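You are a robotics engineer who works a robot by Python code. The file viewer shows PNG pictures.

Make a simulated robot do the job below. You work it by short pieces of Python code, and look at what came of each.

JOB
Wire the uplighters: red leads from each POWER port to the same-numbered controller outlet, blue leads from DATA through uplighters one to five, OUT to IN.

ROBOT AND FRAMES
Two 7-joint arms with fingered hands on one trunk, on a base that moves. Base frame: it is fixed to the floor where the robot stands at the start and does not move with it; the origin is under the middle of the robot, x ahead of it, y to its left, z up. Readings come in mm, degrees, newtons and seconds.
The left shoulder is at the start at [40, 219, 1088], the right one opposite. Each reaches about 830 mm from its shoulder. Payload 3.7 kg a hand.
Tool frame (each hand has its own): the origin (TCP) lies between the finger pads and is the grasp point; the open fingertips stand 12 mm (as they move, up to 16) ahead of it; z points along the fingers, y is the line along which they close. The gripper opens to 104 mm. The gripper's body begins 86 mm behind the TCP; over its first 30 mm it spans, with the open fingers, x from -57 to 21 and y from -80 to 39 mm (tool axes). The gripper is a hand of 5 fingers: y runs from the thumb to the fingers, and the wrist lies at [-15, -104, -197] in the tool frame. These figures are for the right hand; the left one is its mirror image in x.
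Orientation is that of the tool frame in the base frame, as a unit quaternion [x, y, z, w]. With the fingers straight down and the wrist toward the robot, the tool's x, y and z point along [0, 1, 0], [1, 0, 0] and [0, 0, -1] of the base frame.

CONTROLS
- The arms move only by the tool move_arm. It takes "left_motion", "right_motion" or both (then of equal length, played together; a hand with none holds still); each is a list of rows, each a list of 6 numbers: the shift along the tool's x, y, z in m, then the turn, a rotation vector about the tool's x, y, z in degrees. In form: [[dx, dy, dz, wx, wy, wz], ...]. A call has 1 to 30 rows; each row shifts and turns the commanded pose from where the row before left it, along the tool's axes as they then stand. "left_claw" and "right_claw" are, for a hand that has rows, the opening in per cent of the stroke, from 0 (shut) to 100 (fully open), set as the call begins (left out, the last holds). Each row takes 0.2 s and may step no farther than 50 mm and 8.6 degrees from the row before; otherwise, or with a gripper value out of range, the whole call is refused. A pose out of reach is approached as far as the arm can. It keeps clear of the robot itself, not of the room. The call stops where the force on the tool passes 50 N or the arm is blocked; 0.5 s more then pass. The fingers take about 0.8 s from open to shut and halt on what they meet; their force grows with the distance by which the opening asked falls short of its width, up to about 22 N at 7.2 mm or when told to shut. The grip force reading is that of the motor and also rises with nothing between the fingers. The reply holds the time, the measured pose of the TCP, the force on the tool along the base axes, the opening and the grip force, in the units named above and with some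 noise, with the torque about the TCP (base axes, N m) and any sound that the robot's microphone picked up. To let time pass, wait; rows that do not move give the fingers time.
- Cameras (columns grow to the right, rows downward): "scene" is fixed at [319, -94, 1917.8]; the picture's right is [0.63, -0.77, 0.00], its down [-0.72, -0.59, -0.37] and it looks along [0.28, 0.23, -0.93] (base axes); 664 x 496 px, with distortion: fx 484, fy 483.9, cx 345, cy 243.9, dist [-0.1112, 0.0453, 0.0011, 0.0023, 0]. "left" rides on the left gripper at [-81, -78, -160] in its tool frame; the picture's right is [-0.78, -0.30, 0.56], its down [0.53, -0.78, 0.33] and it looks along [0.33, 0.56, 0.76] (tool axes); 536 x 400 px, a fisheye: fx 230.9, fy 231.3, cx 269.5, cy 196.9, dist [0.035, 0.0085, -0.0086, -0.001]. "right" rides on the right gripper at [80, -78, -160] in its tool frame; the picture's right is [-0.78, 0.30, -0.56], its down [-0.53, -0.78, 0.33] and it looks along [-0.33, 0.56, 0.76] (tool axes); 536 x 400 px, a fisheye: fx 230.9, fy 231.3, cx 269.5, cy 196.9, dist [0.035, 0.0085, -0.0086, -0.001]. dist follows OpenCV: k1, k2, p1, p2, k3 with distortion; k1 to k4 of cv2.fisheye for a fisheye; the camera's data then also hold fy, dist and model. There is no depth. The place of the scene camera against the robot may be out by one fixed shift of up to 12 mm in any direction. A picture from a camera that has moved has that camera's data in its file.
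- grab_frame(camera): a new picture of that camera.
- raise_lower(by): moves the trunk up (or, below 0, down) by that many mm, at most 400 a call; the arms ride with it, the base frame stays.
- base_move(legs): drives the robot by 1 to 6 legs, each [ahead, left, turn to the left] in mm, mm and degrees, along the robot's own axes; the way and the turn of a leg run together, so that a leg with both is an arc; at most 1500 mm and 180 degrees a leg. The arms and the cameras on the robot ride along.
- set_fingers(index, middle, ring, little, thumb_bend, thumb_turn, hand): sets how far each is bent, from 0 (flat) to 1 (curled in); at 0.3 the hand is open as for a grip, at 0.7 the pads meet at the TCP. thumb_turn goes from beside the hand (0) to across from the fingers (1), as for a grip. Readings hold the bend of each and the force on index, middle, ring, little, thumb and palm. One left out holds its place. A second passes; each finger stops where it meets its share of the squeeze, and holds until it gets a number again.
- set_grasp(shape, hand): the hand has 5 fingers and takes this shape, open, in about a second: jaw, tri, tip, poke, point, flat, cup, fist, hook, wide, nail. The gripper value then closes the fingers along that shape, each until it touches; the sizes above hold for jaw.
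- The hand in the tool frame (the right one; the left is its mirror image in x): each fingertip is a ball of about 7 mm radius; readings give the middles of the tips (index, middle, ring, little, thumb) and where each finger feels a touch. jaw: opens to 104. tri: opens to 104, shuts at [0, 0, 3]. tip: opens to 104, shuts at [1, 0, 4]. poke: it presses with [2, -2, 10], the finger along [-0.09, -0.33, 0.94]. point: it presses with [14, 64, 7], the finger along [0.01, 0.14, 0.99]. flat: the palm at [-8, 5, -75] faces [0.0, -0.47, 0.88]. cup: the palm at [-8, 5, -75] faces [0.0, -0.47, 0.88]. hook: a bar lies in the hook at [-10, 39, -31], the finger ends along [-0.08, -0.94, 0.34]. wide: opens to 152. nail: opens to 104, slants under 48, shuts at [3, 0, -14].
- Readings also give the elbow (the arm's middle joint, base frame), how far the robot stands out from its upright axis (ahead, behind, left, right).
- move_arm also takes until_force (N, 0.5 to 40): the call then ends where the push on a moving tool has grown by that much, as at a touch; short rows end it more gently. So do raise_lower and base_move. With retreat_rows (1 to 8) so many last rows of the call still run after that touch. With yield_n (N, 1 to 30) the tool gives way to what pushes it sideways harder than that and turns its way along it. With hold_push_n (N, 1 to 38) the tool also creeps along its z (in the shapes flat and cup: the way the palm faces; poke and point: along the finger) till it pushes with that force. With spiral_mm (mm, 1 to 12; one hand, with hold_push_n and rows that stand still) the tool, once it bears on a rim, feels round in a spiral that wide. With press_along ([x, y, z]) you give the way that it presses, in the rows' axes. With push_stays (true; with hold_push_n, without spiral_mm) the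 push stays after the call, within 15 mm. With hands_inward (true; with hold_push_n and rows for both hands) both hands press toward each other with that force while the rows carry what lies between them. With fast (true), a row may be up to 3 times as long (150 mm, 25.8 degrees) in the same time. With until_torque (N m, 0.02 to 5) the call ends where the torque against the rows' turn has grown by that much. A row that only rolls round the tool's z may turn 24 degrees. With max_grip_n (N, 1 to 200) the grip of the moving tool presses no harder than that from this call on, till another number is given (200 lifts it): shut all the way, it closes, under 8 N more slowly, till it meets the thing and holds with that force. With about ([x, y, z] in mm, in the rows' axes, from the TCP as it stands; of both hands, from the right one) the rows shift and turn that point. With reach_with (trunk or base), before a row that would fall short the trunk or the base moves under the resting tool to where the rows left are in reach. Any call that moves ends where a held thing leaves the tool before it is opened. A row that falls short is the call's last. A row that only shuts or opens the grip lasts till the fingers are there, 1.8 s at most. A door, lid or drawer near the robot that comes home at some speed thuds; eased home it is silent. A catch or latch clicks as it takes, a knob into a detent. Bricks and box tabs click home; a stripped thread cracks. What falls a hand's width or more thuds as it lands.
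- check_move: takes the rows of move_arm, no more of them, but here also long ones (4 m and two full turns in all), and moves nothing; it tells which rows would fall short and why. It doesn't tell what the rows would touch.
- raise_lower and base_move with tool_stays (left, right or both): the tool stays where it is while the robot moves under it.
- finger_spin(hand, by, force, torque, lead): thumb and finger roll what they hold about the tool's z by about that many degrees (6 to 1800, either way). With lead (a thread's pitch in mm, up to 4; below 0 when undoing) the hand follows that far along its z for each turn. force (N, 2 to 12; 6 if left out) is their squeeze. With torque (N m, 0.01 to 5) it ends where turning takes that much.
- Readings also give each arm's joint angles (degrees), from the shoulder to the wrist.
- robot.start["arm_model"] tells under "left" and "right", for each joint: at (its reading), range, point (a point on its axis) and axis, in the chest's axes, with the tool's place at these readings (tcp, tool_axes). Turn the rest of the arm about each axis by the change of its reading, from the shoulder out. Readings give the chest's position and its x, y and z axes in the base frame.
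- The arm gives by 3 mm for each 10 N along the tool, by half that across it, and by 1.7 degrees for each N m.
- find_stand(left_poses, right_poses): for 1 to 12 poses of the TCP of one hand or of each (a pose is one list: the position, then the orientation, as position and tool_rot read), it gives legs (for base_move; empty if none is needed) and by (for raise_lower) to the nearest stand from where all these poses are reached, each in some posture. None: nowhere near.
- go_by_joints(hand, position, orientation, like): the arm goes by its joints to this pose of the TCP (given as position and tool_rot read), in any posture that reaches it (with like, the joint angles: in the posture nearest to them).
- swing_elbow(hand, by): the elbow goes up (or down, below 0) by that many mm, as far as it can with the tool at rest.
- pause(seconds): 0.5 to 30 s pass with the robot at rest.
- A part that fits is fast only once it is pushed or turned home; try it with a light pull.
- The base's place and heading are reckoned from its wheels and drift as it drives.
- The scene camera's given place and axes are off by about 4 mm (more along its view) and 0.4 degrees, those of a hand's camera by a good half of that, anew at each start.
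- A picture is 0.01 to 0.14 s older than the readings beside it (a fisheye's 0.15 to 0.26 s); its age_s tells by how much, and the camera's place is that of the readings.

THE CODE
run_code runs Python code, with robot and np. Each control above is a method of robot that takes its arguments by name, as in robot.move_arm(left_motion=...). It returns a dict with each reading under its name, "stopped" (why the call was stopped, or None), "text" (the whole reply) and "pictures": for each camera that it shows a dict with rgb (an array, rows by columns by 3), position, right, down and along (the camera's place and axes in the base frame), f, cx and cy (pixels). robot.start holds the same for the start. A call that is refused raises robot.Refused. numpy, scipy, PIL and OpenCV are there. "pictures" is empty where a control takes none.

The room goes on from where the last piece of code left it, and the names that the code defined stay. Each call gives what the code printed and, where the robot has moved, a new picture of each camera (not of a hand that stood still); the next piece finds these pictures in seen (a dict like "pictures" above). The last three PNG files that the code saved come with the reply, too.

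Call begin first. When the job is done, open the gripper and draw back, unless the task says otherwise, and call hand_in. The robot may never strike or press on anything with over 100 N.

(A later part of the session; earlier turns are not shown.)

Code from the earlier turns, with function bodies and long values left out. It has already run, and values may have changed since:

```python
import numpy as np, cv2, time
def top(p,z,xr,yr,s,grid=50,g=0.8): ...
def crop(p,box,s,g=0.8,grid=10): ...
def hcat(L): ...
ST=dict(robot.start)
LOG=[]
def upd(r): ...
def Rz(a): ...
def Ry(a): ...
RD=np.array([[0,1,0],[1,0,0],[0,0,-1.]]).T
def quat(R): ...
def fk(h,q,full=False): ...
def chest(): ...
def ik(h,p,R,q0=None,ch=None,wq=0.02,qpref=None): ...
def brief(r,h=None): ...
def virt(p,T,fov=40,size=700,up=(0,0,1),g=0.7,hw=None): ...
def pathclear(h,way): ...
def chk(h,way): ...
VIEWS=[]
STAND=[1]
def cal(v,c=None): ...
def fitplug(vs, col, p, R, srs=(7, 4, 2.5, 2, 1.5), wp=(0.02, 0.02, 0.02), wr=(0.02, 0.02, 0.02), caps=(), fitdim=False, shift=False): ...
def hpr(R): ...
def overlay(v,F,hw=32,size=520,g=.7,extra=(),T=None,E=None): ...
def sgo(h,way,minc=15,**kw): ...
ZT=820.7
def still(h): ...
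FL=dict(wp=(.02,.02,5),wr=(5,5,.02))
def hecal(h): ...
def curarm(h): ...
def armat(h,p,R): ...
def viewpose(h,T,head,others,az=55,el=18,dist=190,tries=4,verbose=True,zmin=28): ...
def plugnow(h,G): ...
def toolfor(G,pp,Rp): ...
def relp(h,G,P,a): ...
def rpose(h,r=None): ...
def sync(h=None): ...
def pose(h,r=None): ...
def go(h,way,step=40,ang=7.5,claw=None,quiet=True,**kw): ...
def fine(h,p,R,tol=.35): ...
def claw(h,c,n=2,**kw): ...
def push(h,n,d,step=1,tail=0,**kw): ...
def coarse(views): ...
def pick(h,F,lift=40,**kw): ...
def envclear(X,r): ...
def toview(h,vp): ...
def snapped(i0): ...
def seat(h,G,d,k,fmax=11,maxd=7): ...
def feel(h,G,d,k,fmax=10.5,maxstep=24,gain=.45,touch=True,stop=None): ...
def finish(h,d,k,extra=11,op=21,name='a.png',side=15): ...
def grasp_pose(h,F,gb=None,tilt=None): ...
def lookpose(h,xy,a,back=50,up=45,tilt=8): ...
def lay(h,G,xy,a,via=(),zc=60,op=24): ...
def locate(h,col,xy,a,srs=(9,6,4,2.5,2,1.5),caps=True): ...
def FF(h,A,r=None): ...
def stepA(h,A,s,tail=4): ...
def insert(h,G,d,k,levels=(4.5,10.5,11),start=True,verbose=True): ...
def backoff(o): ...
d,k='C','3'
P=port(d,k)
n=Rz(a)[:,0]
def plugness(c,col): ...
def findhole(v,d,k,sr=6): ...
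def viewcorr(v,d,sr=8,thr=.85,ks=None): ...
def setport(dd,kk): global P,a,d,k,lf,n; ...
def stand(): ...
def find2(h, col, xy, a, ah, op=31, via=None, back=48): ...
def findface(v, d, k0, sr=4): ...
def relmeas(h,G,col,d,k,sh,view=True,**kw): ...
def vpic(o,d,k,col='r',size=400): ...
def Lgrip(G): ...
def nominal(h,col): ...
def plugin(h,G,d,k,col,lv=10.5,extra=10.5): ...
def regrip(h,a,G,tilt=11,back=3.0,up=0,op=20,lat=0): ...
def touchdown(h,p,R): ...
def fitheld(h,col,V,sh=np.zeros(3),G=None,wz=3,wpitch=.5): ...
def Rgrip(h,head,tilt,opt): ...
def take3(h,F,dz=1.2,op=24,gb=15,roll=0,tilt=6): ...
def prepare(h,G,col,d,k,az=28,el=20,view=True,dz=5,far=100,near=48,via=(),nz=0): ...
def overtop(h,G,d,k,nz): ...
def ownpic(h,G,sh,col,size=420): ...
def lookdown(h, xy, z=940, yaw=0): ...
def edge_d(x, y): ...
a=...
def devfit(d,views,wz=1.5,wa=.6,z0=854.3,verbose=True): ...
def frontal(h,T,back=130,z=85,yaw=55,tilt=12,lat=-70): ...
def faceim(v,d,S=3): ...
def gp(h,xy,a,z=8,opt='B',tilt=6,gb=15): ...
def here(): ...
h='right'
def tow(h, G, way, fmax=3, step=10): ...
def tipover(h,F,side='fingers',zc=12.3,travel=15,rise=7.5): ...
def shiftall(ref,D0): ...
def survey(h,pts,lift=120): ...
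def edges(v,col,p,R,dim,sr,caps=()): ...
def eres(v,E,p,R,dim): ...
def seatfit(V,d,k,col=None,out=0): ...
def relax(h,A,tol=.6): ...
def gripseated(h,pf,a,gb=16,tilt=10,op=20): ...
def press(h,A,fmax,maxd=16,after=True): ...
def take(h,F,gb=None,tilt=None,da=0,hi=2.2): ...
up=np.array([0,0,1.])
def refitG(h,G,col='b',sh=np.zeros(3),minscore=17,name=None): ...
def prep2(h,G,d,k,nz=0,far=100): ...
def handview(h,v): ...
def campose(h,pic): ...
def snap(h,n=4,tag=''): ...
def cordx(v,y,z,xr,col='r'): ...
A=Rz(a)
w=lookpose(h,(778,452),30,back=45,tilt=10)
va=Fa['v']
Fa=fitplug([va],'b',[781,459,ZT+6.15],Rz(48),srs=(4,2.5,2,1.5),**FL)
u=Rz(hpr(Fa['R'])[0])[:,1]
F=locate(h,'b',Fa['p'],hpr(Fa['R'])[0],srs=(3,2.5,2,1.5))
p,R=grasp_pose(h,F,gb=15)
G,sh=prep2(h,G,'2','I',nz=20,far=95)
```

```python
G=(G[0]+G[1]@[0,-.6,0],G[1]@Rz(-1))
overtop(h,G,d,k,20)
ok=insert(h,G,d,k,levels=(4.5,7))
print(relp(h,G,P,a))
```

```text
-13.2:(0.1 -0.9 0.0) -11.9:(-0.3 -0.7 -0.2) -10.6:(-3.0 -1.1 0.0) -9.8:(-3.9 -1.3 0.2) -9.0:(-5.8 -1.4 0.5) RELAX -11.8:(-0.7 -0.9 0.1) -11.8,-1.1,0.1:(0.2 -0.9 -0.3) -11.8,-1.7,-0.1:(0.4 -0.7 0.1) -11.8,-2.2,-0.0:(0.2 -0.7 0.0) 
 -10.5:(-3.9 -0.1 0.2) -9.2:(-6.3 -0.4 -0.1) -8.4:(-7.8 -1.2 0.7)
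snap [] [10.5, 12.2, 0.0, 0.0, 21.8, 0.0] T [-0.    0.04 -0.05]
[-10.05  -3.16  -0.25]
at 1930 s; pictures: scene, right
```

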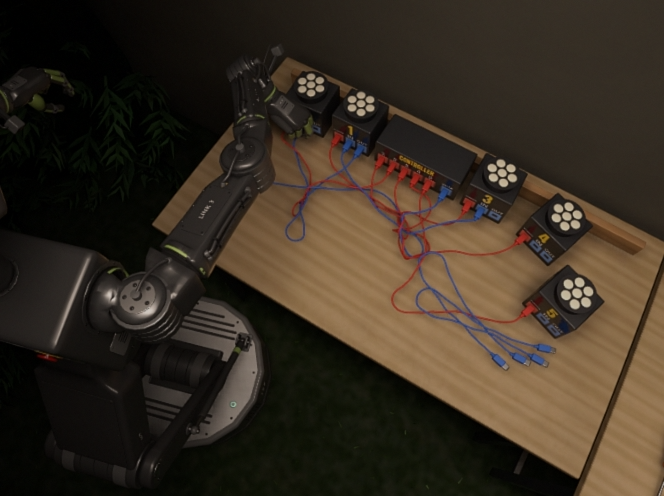

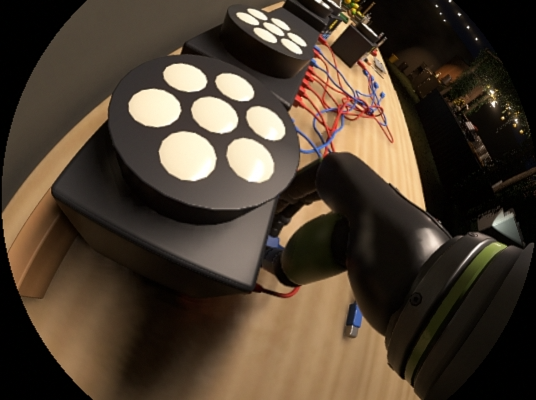

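```python
push(h,n,-7,2,tail=1)
v=cal(snap(h,10)); G2,I=refitG(h,G,minscore=99,name='b.png') if False else (None,None)
G=(G[0]+G[1]@[0,-1.6,0],G[1])
ok=insert(h,G,d,k,levels=(5,))
print(relp(h,G,P,a))
```

```text
snap [] [14.1, 30.9, 0.0, 0.0, 20.6, 0.0] T [-0.01  0.21 -0.05]
[-14.72  -0.22  -0.25]
at 1936 s; pictures: scene, right
```

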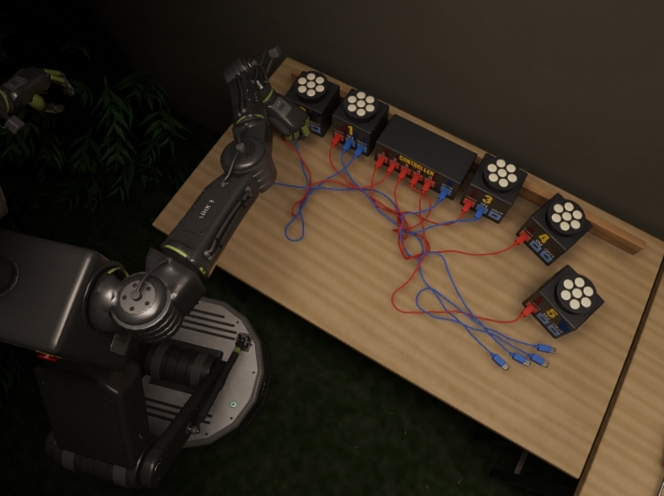

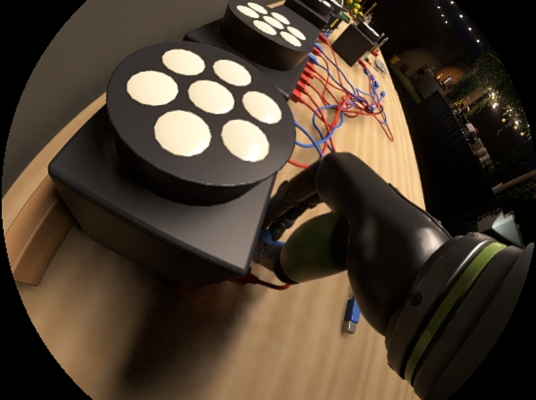

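```python
for l in LOG[-8:]: print(l['time'],l[h+'_position'],np.round(A.T@np.array(l.get(h+'_mean force',l[h+'_contact_force'])),1),l[h+'_finger forces'],l[h+'_gripper_width'],l.get('heard'))
print(ST[h+'_touch'],ST[h+'_fingertips'])
for i in range(4):
    f=stepA(h,A,[-4,0,0]); print(f,ST[h+'_finger forces'])
    if abs(f[0])<1 and i>0: break
    if f[0]>2.5: break
v=cal(snap(h,10)); pp,Rp=plugnow(h,G); overlay(v,dict(p=pp,R=Rp,col='b'),hw=45,g=.5,size=640).save('a.png'); print(relp(h,G,P,a))
```

```text
1927.2 [801.4, 476.9, 860.8] [-4.   0.4 -0. ] [11.7, 8.5, 0.0, 0.0, 20.5, 0.0] 4.8 None
1928.3 [803.0, 476.7, 860.5] [-6.4  0.2 -0.3] [12.0, 9.3, 0.1, 0.1, 21.1, 0.1] 4.8 None
1929.8 [803.3, 475.2, 860.7] [-7.9 -0.6  0.5] [10.5, 12.2, 0.0, 0.0, 21.8, 0.0] 4.0 None
1931.5 [798.1, 474.5, 861.0] [ 0.4  0.3 -0.1] [11.3, 8.2, 0.1, 0.1, 19.5, 0.0] 5.0 None
1932.6 [795.2, 479.6, 862.5] [ 0.6 -0.   0.6] [8.8, 11.3, 0.0, 0.0, 15.3, 0.1] 4.7 None
1933.6 [795.1, 479.3, 862.5] [-0.3 -0.4 -0.2] [8.3, 15.7, 0.0, 0.1, 16.4, 0.0] 4.0 None
1935.0 [798.4, 479.2, 860.0] [-5.3 -1.3 -2.1] [11.3, 19.6, 0.0, 0.0, 17.4, 0.0] 3.2 None
1935.9 [796.3, 478.7, 858.0] [-8.8 -1.7 -5. ] [14.1, 30.9, 0.0, 0.0, 20.6, 0.0] 2.6 None
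[[6.7, 8.6, 4.7], [-6.5, 8.3, 12.7], None, None, [4.3, -6.1, 2.9]] [[7.8, 11.1, 5.2], [-8.8, 10.9, 6.4], [-25.1, -3.3, -65.3], [-37.3, -5.2, -71.6], [2.8, -11.2, 3.3]]
[-2.91 -0.69 -4.33] [13.8, 24.8, 0.0, 0.0, 20.6, 0.0]
[ 0.13  0.49 -0.16] [8.6, 13.9, 0.0, 0.0, 15.8, 0.0]
[-22.53  -0.22  -0.62]
at 1939 s; pictures: scene, right, a.png
```

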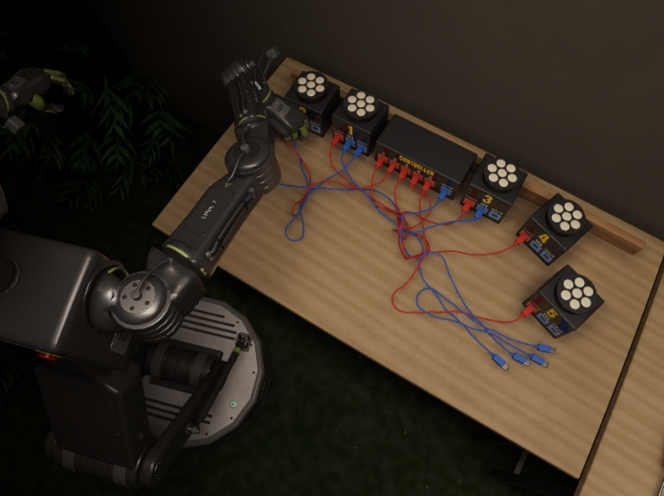

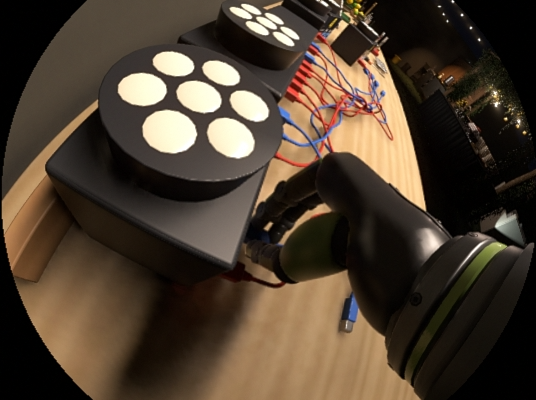

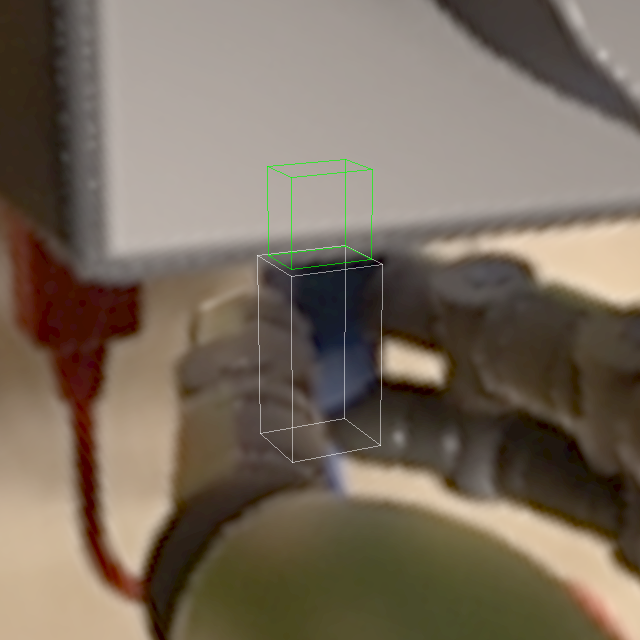

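```python
p,R=pose(h); go(h,[(p-n*8+up*20,R),(p-n*30+up*24,R)],step=5)
G=(G[0]+G[1]@[6,1,0],G[1])
ok=tow(h,G,[(783,455,48,32)],fmax=2.5)
v=cal(snap(h,10)); pp,Rp=plugnow(h,G); I=overlay(v,dict(p=pp,R=Rp,col='b'),hw=40,g=.5,size=500)
w=toolfor(G,np.array([783,455,ZT+6.1]),Rz(32)); go(h,[(w[0]+up*14,w[1])],step=6); r=go(h,[(w[0]-up*3,w[1])],step=1,until_force=1.2); print(pose(h)[0]-w[0]); claw(h,26,3); p,R=pose(h); go(h,[(p+up*35,R)],step=5)
w=lookpose(h,(778,452),45,back=40,tilt=6); sgo(h,[w],minc=3); va=cal(snap(h,8))
hcat([I,top(va,ZT+8,(690,840),(380,530),3.6,g=.6,grid=20)]).save('a.png')
```

```text
at [783. 455. 868.] F [0.05 0.2  0.28] [8.6, 13.8, 0.1, 0.0, 15.8, 0.0] None
[0.48 1.91 2.8 ]
at 1954 s; pictures: scene, right, a.png
```

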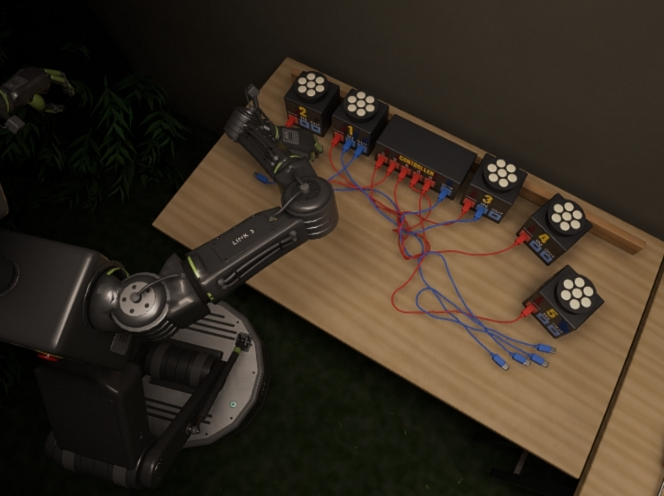

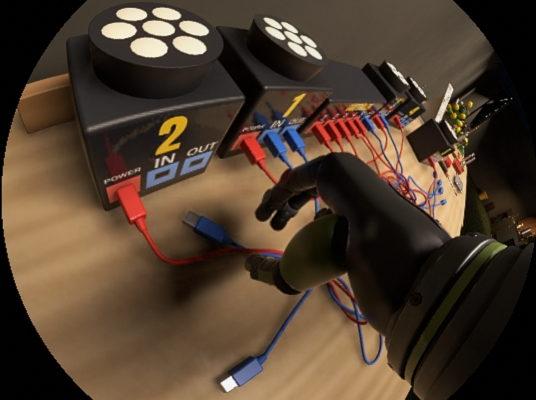

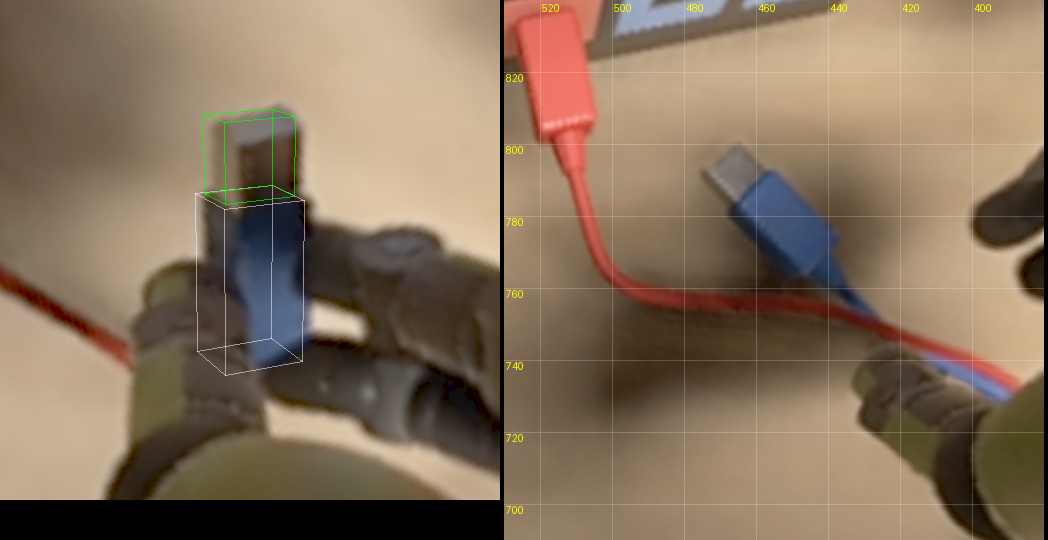

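```python
Fa=fitplug([va],'b',[786,462,ZT+6.15],Rz(45),srs=(4,2.5,2,1.5),**FL); Fa['v']=va; print(Fa['p'],hpr(Fa['R']),Fa['n'])
claw(h,24,2); p,R=grasp_pose(h,Fa,gb=13); u=Rz(hpr(Fa['R'])[0])[:,1]; sgo(h,[(p+up*42-u*10,R)],minc=3); fine(h,p+up*42-u*10,R)
F=locate(h,'b',Fa['p'],hpr(Fa['R'])[0],srs=(3,2.5,2,1.5))
hcat([overlay(x['v'],x,E=x['Es'][0],size=400,hw=45,g=.6) for x in (Fa,F)]).save('a.png')
assert np.linalg.norm(F['p']-Fa['p'])<3.2 and F['n'][0][0]>25
F['p']=.65*F['p']+.35*Fa['p']; p,R=grasp_pose(h,F,gb=13)
sgo(h,[(p+up*14-u*9,R)],minc=1,step=4); go(h,[(p+up*13,R)],step=2); print(ST[h+'_finger forces'])
G=pick(h,F,lift=12,gb=13); G=(G[0]-G[1][:,0]*3,G[1])
G,I=refitG(h,G,name='b.png'); print(ST[h+'_fingertips'])
```

```text
[787.88 462.   826.85] [44.4 -0.  -0. ] [(52, 70)]
plug [786.41 460.51 826.85] 44.8 [(28, 65)] 0.21
[0.0, 0.0, 0.1, 0.1, 0.0, 0.1]
touch z 833.4 aim 832.7 [0.0, 0.0, 0.0, 0.0, 0.4, 0.0]
grip w 6.5 [12.2, 11.9, 0.1, 0.1, 23.2, 0.1] [[9.9, 5.9, 4.1], [-9.4, 7.6, 5.3], None, None, [-0.7, -8.6, 2.4]]
lifted [12.2, 11.1, 0.0, 0.0, 23.3, 0.0] [-0.2, 0.2, 0.8]
  scores [(25, 2.8), (24, 3.0), (24, 2.9), (24, 2.5)]
refit score 25 d [ 0.94  1.27 -0.06] [ 2.79 -0.21 -0.2 ] L 14.1 used
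[[10.1, 10.3, 4.5], [-9.4, 10.3, 4.3], [-25.6, -3.8, -66.1], [-36.4, -5.0, -71.1], [-1.3, -13.1, 2.9]]
at 1969 s; pictures: scene, right, a.png, b.png
```

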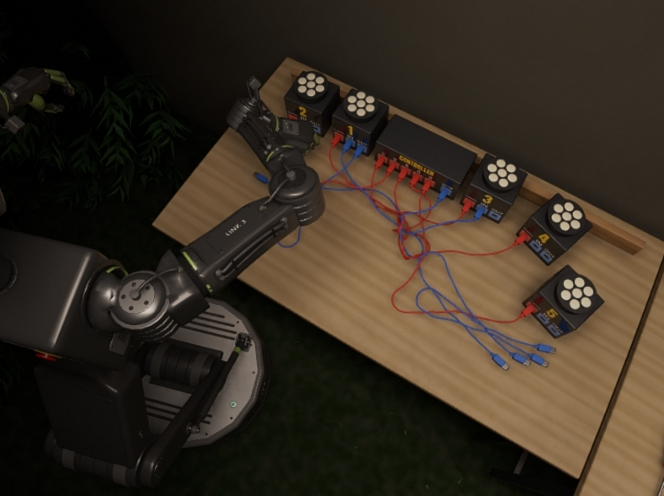

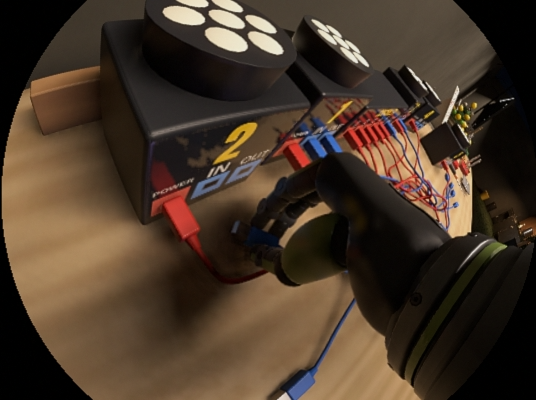

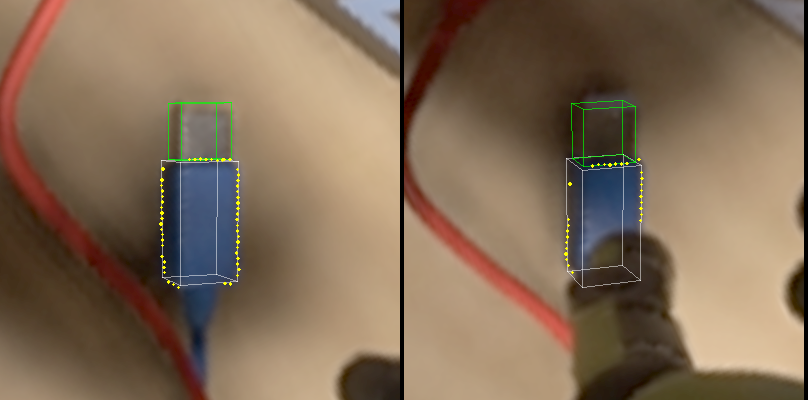

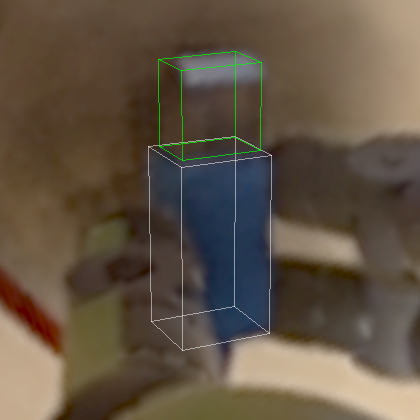

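```python
ok=tow(h,G,[(784,459,56,42),(750,466,56,20),(*(P-n*80)[:2],52,a)],fmax=2.5)
pp,Rp=plugnow(h,G)
vp=viewpose('left',pp,a,[curarm(h),armat(h,*toolfor(G,P,A))],az=55,el=10)
print(pose('left')[0],chk('left',[vp])[:300])
```

```text
at [784. 458. 877.] F [-0.12 -0.26 -0.37] [12.1, 11.2, 0.1, 0.0, 23.3, 0.0] None
at [750. 466. 877.] F [ 0.27 -0.04 -0.41] [11.8, 11.5, 0.0, 0.0, 23.2, 0.0] None
at [750. 470. 872.] F [ 0.33 -0.05 -0.22] [11.8, 11.7, 0.1, 0.0, 23.3, 0.1] None
view [780.5  651.35 872.05] {'J': 5, 'D': 190, 'az': 48, 'el': 13, 'uv': array([421.,  59.]), 'ec': 29, 'sc': 45, 'ws': 555, 'x': array([ 22.,  39., -20.])}
[ 445.6  883.9 1029.4] left hand would fall short: row 2, 3 (row 2: joint 1, 2 at its end (1 is at the shoulder); short by 113.0 mm and 9.0 degrees; another posture of the arm reaches the last pose; with reach_with the robot looks for a place from which the rows are in reach)
left fingertips at the last pose, as now bent
at 1977 s; pictures: scene, right
```

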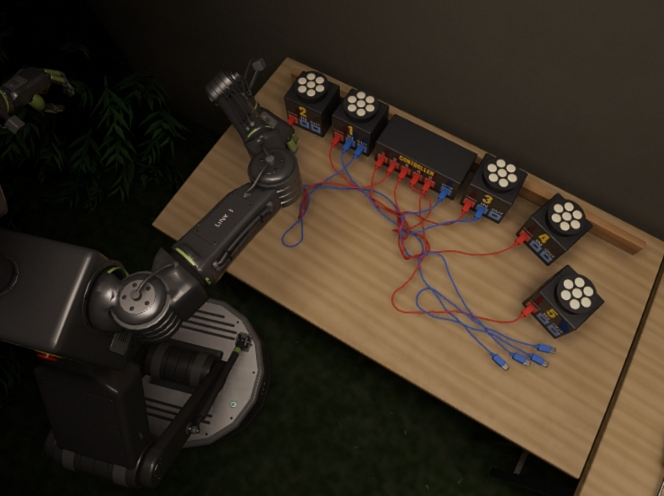

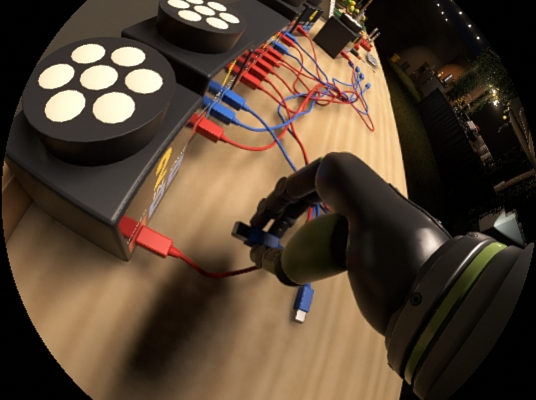

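```python
v=snap(h,16); print(np.round(ST['left_joint angles']))
cand=[(i,x) for i,x in enumerate(VIEWS) if x['hand']=='right' and x['stand']>=STAND[0]-1]
L=[]
for i,x in cand:
    p_=x['tcp'][0]
    if 860<p_[2]<885 and ((abs(p_[0]-805)<8 and abs(p_[1]-346)<8) or (abs(p_[0]-811)<8 and abs(p_[1]-313)<8) or (abs(p_[0]-771)<8 and abs(p_[1]-472)<8)): L.append(x); print(i,p_)
L=L[:4]+[v]
hcat([crop(x,(222,208,282,262),5,g=.5,grid=0) for x in L]).save('a.png')
```

```text
[-62. 107.  64. 131.  48. -48.  63.]
231 [802.96 347.78 861.06]
242 [806.95 311.83 868.95]
261 [769.31 472.37 881.32]
at 1977 s; pictures: a.png
```

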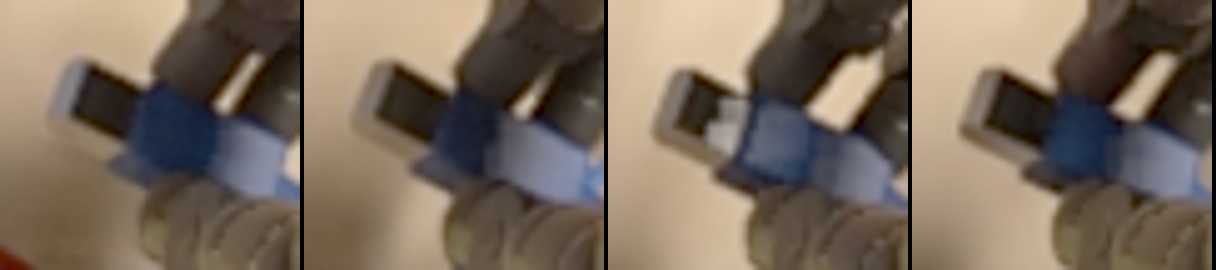

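```python
pL,RL=pose('left'); tgt=(np.array([520,820,1010.]),Rz(-5)@Ry(-25)@RD)
q,e,m,pts=ik('left',*tgt,q0=[60,60,-65,120,45,-55,55]); print(q.round(),e,m,pts[3])
r=upd(robot.go_by_joints(hand='left',position=tgt[0].tolist(),orientation=quat(tgt[1]),like=[float(x) for x in q])); sync('left'); brief(r,'left'); print(ST['left_elbow'],pose(h)[0],rpose(h)[0],stand())
print(chk('left',[(vp[0]+[-60,60,50],vp[1]),vp])[:300],pathclear('left',[(vp[0]+[-60,60,50],vp[1]),vp]))
```

```text
[ 66.  59. -65. 121.  49. -46.  38.] 0.006608467873608534 22.75075683689623 [  88.13  985.7  1095.95]
left p [519.8, 820.1, 1009.3] F [-1.6, -0.3, -0.1] w 25.1 ff [0.0, 0.1, 0.0, 0.0, 0.0, 0.0] q [-65, 121, 65, 122, 48, -32, 60]
[85.9, 988.3, 1191.6] [736.1  466.52 878.68] [736.9 466.3 879.4] (120.9, 464.5, 26.9, 1122.9)
left hand would fall short: row 2, 3 (row 2: joint 1, 2 at its end (1 is at the shoulder); short by 124.0 mm and 12.0 degrees; another posture of the arm reaches the last pose; with reach_with the robot looks for a place from which the rows are in reach)
left fingertips at the last pose, as now bent (np.float64(29.4), 'table', 2)
at 1982 s; pictures: scene, left
```

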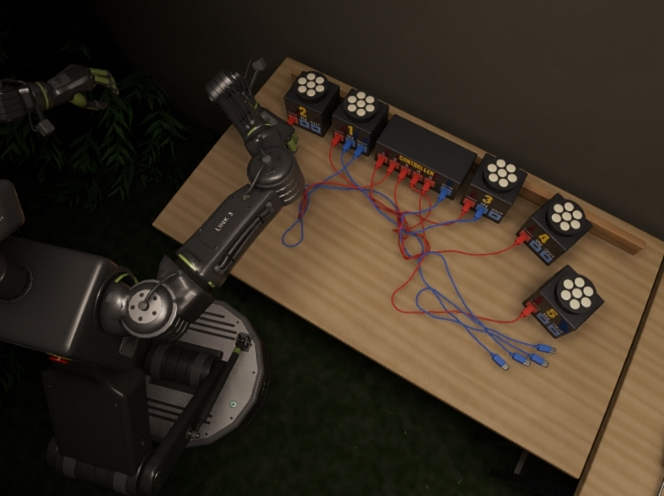

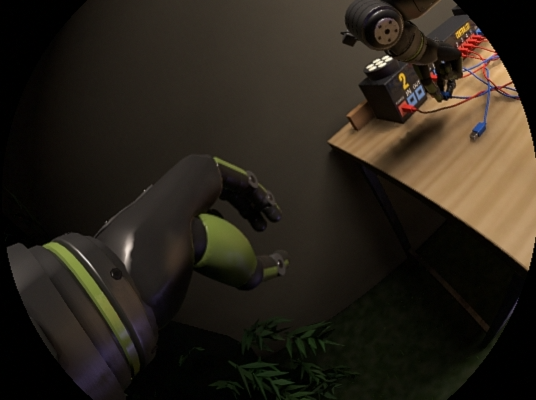

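```python
q0=np.array(ST['left_joint angles']); c,C=chest(); q1=np.array([66,59,-65,121,49,-46,38.])
for t in np.linspace(0,1,7):
    qq=q0+(q1-q0)*t; Pp,T,pts,ax=fk('left',qq,True); print(qq.round(),(C@Pp+c).round(),(C@pts[3]+c).round(),(C@T)[:,2].round(2))
print(LOG[-1].keys()); print(r['text'][:1500])
```

```text
[-65. 121.  65. 122.  48. -32.  60.] [ 519.  819. 1011.] [  87.  986. 1190.] [ 0.42 -0.04 -0.91]
[-44. 110.  43. 122.  48. -34.  56.] [ 470.  939. 1025.] [  12.  981. 1203.] [ 0.4   0.17 -0.9 ]
[-22. 100.  22. 122.  49. -36.  52.] [ 417. 1010. 1019.] [ -45.  972. 1176.] [ 0.38  0.22 -0.9 ]
[  0.  90.   0. 121.  49. -39.  49.] [ 397. 1023.  991.] [ -66.  969. 1123.] [ 0.39  0.17 -0.9 ]
[ 22.  80. -22. 121.  49. -41.  45.] [424. 985. 964.] [ -44.  973. 1071.] [ 0.42  0.05 -0.9 ]
[ 44.  69. -43. 121.  49. -44.  42.] [476. 909. 958.] [  14.  981. 1044.] [ 0.43 -0.04 -0.9 ]
[ 66.  59. -65. 121.  49. -46.  38.] [520. 820. 968.] [  89.  986. 1059.] [ 0.41 -0.05 -0.91]
dict_keys(['stopped', 'time', 'left_position', 'left_tool_rot', 'left_contact_force', 'left_torque', 'left_gripper_width', 'left_grip_force', 'left_shape', 'left_bend', 'left_finger forces', 'left_fingertips', 'left_joint angles', 'left_elbow', 'right_position', 'right_tool_rot', 'right_contact_force', 'right_torque', 'right_gripper_width', 'right_grip_force', 'right_shape', 'right_bend', 'right_finger forces', 'right_fingertips', 'right_touch', 'right_joint angles', 'right_elbow', 'trunk travel left (down, up)', 'robot x, y, heading', 'stands out', 'chest position', 'chest axes'])
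time: 1981.8
left_position: [519.8, 820.1, 1009.3]
left_tool_rot: [0.718, 0.661, 0.145, 0.159]
left_contact_force: [-1.6, -0.3, -0.1]
left_torque: [-0.01, -0.01, 0.02]
left_gripper_width: 25.1
left_grip_force: 0.1
left_shape: tri
left_bend: [0.61, 0.61, 0.95, 0.96, 0.6, 1.0]
left_finger forces: [0.0, 0.1, 0.0, 0.0, 0.0, 0.0]
left_fingertips: [[-9.4, 18.8, 4.2], [9.1, 18.6, 4.3], [24.9, -6.9, -56.3], [35.8, -8.0, -61.0], [0.3, -20.3, 2.4]]
left_joint angles: [-65.4, 120.7, 65.1, 121.8, 48.3, -31.7, 59.5]
left_elbow: [85.9, 988.3, 1191.6]
right_position: [736.9, 466.3, 879.4]
right_tool_rot: [0.995, 0.08, 0.055, 0.01]
right_contact_force: [-0.5, 0.3, -1.3]
right_torque: [0.0, -0.02, 0.03]
right_gripper_width: 6.5
right_grip_force: 22.0
right_shape: tri
right_bend: [0.67, 0.67, 1.0, 1.0, 0.66, 1.0]
right_finger forces: [11.8, 11.5, 0.0, 0.0, 23.1, 0.0]
right_fingertips: [[10.1, 10.3, 4.5], [-9.4, 10.3, 4.3], [-25.6, -3.8, -66.1], [-36.4, -5.0, -71.1], [-1.3, -13.1, 2.9]]
right_touch: [[9.9, 5.1, 3.6], [-10.0, 6.9, 3.5], -, -, [-1.7, -8.1, 3.0]]
right_joint angles: [92.3, 27.9, -104.1, 73.9, 73.1, -110.2, 153.3]
right_elbow: [575.8, 301.4, 1130.9]
trunk travel left (down, up): [-400.0, 72.0]
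robot x, y, heading: [120.9, 464.5, 26.9]
stands out: [603.0, 367.0, 555.0, 424.0]
chest position: [124.0, 465.2, 1122.9]
chest axes: [[0.8913, 0.4533, -0.0024], [-0.4533, 0.8913, -0.0003], [0.002, 0.0014, 1.0]]
at 1982 s; pictures: none, as the robot has not moved
```

```python
def fkw(h,q):
    c,C=chest(); Pp,T=fk(h,q); return C@Pp+c,C@T
for qq in ([0,90,0,136,49,-45,49],[35,75,-35,132,49,-48,45],[66,59,-65,121,49,-46,38]):
    pp_,RR_=fkw('left',qq); print(pp_.round())
    r=upd(robot.go_by_joints(hand='left',position=pp_.tolist(),orientation=quat(RR_),like=[float(x) for x in qq])); sync('left'); brief(r,'left'); print(ST['left_elbow'],rpose(h)[0],stand())
print(chk('left',[(vp[0]+[-60,60,50],vp[1]),vp])[:300],pathclear('left',[(vp[0]+[-60,60,50],vp[1]),vp]))
```

```text
[382. 920. 975.]
left p [381.6, 921.1, 974.9] F [-0.1, -0.1, 1.0] w 25.1 ff [0.0, 0.0, 0.0, 0.0, 0.0, 0.0] q [-22, 90, 20, 136, 46, -44, 51]
[-68.8, 970.5, 1134.1] [736.6 466.7 879.6] (120.9, 464.5, 26.9, 1130.4)
[427. 878. 964.]
left p [425.8, 878.0, 963.6] F [0.7, 0.6, 0.2] w 25.1 ff [0.0, 0.1, 0.1, 0.0, 0.1, 0.0] q [-39, 108, 27, 132, 32, -30, 79]
[-7.4, 980.4, 1200.5] [736.6 466.5 879.6] (120.9, 464.5, 26.9, 1130.4)
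[518. 820. 975.]
left p [519.3, 820.5, 975.8] F [0.8, -0.1, -0.2] w 25.1 ff [0.0, 0.0, 0.0, 0.0, 0.1, 0.0] q [-56, 128, 44, 122, 24, -24, 88]
[105.0, 974.1, 1237.0] [736.9 466.3 879.4] (120.9, 464.5, 26.9, 1132.2)
left hand would fall short: row 1, 2, 3 (row 1: joint 1, 2 at its end (1 is at the shoulder); short by 15.0 mm and 2.0 degrees; another posture of the arm reaches the last pose; with reach_with the robot looks for a place from which the rows are in reach)
left fingertips at the last pose, as now ben (np.float64(29.4), 'table', 2)
at 1992 s; pictures: scene, left
```

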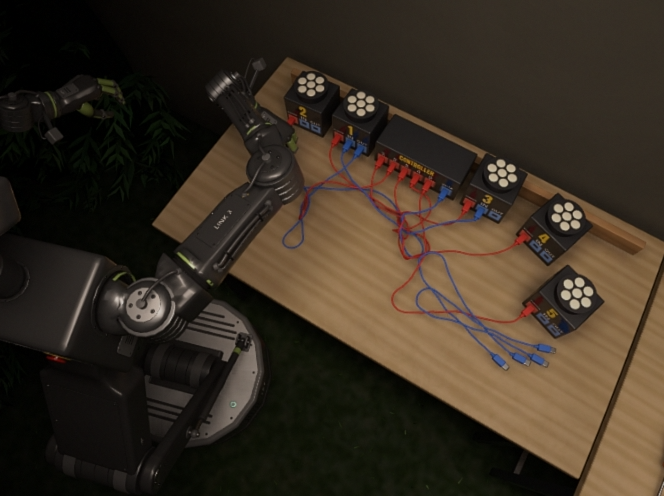

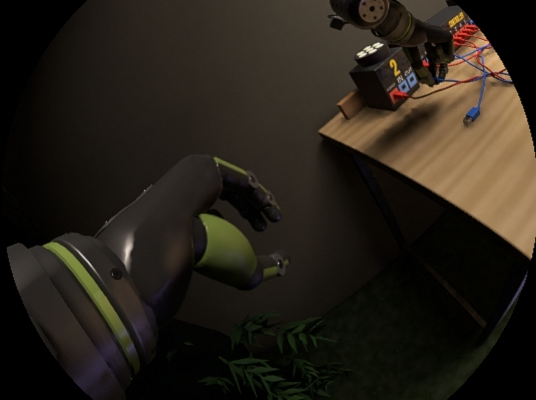

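```python
pp_,RR_=fkw('left',[0,90,0,132,49,-45,49]); print(pp_)
sgo('left',[(pp_,RR_)]); brief(ST,'left')
r=upd(robot.swing_elbow(hand='left',by=-170)); sync('left'); brief(r,'left'); print(ST['left_elbow'])
w=(np.array([540,810,960.]),Rz(-5)@Ry(-25)@RD); sgo('left',[w]); brief(ST,'left'); print(ST['left_elbow'],stand())
print(chk('left',[(vp[0]+[-60,60,50],vp[1]),vp])[:300],pathclear('left',[(vp[0]+[-60,60,50],vp[1]),vp]))
```

```text
[384.78 951.31 984.71]
left p [383.5, 951.0, 984.0] F [-0.5, 0.4, -0.6] w 25.1 ff [0.0, 0.1, 0.0, 0.1, 0.0, 0.0] q [-10, 89, 9, 133, 47, -45, 50]
left p [383.3, 951.0, 984.2] F [-0.4, -0.4, -0.8] w 25.1 ff [0.0, 0.0, 0.0, 0.0, 0.0, 0.0] q [7, 57, 10, 133, 49, -71, 22]
[-27.2, 930.1, 976.0]
left p [540.2, 809.5, 958.4] F [-0.2, -0.7, 0.0] w 25.1 ff [0.0, 0.0, 0.0, 0.0, 0.1, 0.0] q [33, 34, -26, 118, 41, -65, 12]
[124.1, 904.7, 934.9] (120.9, 464.5, 26.9, 1147.6)
every row is in reach
left fingertips at the last pose, as now bent (base frame): [[795.0, 637.0, 879.0], [798.0, 654.0, 884.0], [741.0, 671.0, 915.0], [738.0, 681.0, 921.0], [768.0, 657.0, 857.0]] (np.float64(29.4), 'table', 2)
at 1998 s; pictures: scene, left
```

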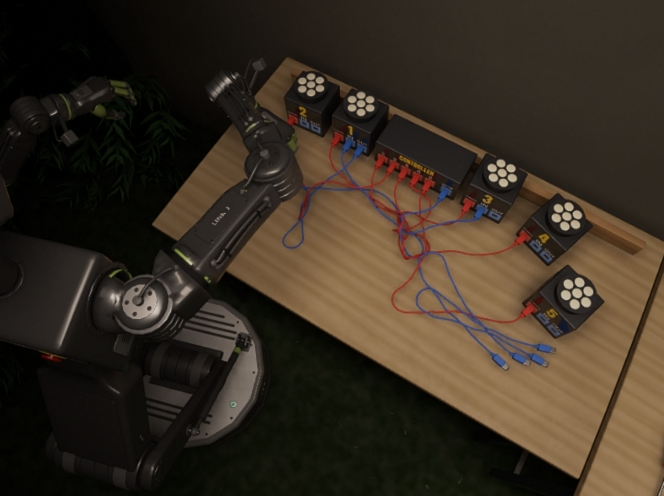

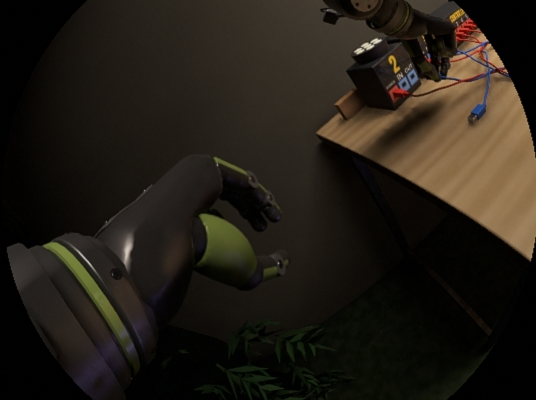

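```python
sgo('left',[(vp[0]+[-60,60,50],vp[1]),vp],step=25,minc=10); print(ST['left_elbow'],rpose(h)[0]-pose(h)[0],stand())
vl=cal(snap('left',10)); vr=cal(snap(h,10)); pp,Rp=plugnow(h,G); print(vl['position'])
hcat([overlay(vl,dict(p=pp,R=Rp,col='b'),hw=36,g=.5,size=640),overlay(vr,dict(p=pp,R=Rp,col='b'),hw=36,g=.5,size=640)]).save('a.png')
```

```text
[284.6, 735.7, 942.2] [ 1.2  -1.62  0.42] (120.9, 464.5, 26.9, 1155.8)
[601.69 578.62 914.  ]
at 2001 s; pictures: scene, left, a.png
```

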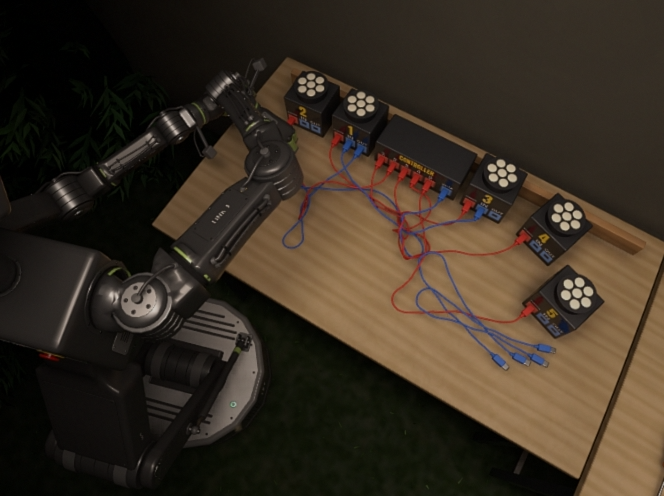

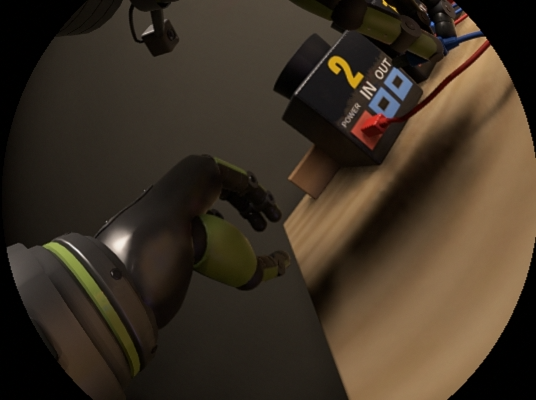

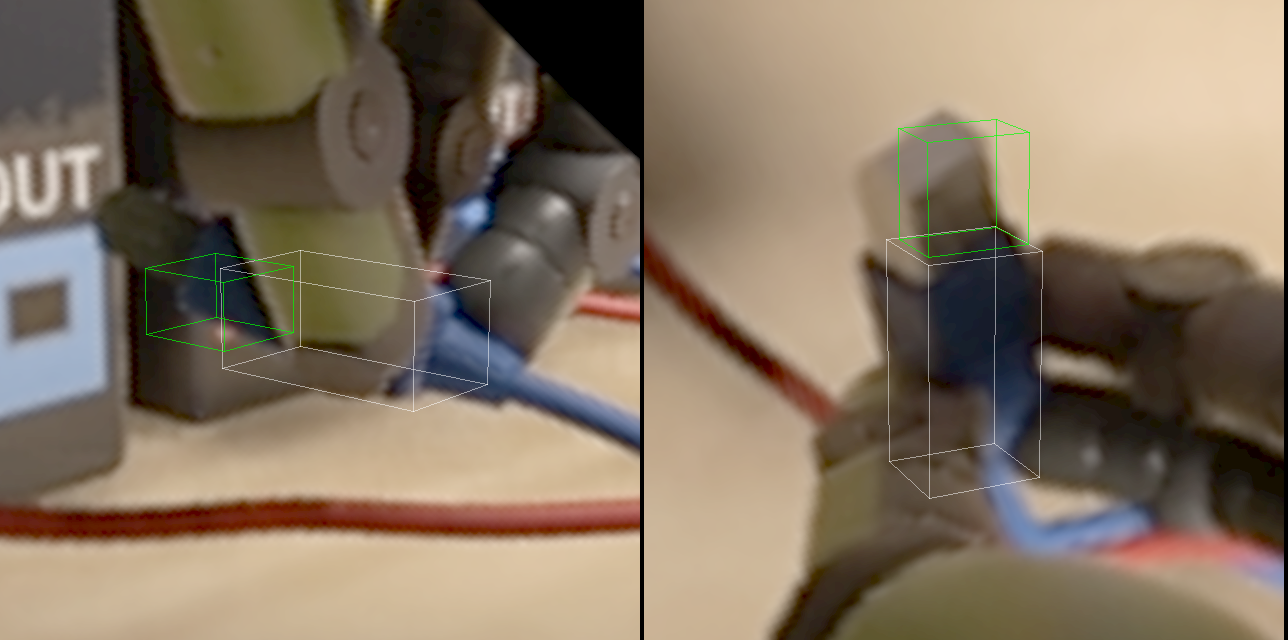

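```python
print(ST[h+'_finger forces'],ST[h+'_gripper_width'])
ok=tow(h,G,[(778,452,50,30)],fmax=2.5)
w=toolfor(G,np.array([778,452,ZT+6.1]),Rz(30)); go(h,[(w[0]+up*14,w[1])],step=6); r=go(h,[(w[0]-up*3,w[1])],step=1,until_force=1.2); print(pose(h)[0]-w[0]); claw(h,28,3); p,R=pose(h); go(h,[(p+up*40,R)],step=5)
R=Rgrip(h,45,0,'B'); t_,Rc_=hecal(h); pc=np.array([772,448,ZT+215]); w=(pc-R@t_,R); print(w[0],pathclear(h,[w])); sgo(h,[w],minc=5); va=cal(snap(h,10)); vl=cal(snap('left',10))
hcat([virt(vl,np.array([775,450,ZT+7]),hw=40,size=600,g=.5),top(va,ZT+8,(735,815),(410,490),7.5,g=.6,grid=10)]).save('a.png')
```

```text
[7.2, 8.2, 0.0, 0.0, 13.7, 0.0] 3.9
at [778. 452. 871.] F [ 0.26  0.01 -0.01] [7.3, 8.0, 0.1, 0.1, 13.7, 0.0] None
[-1.16 -0.54  3.34]
[774.48 333.22 880.91] (np.float64(43.8), 'table', 2)
at 2014 s; pictures: scene, right, a.png
```

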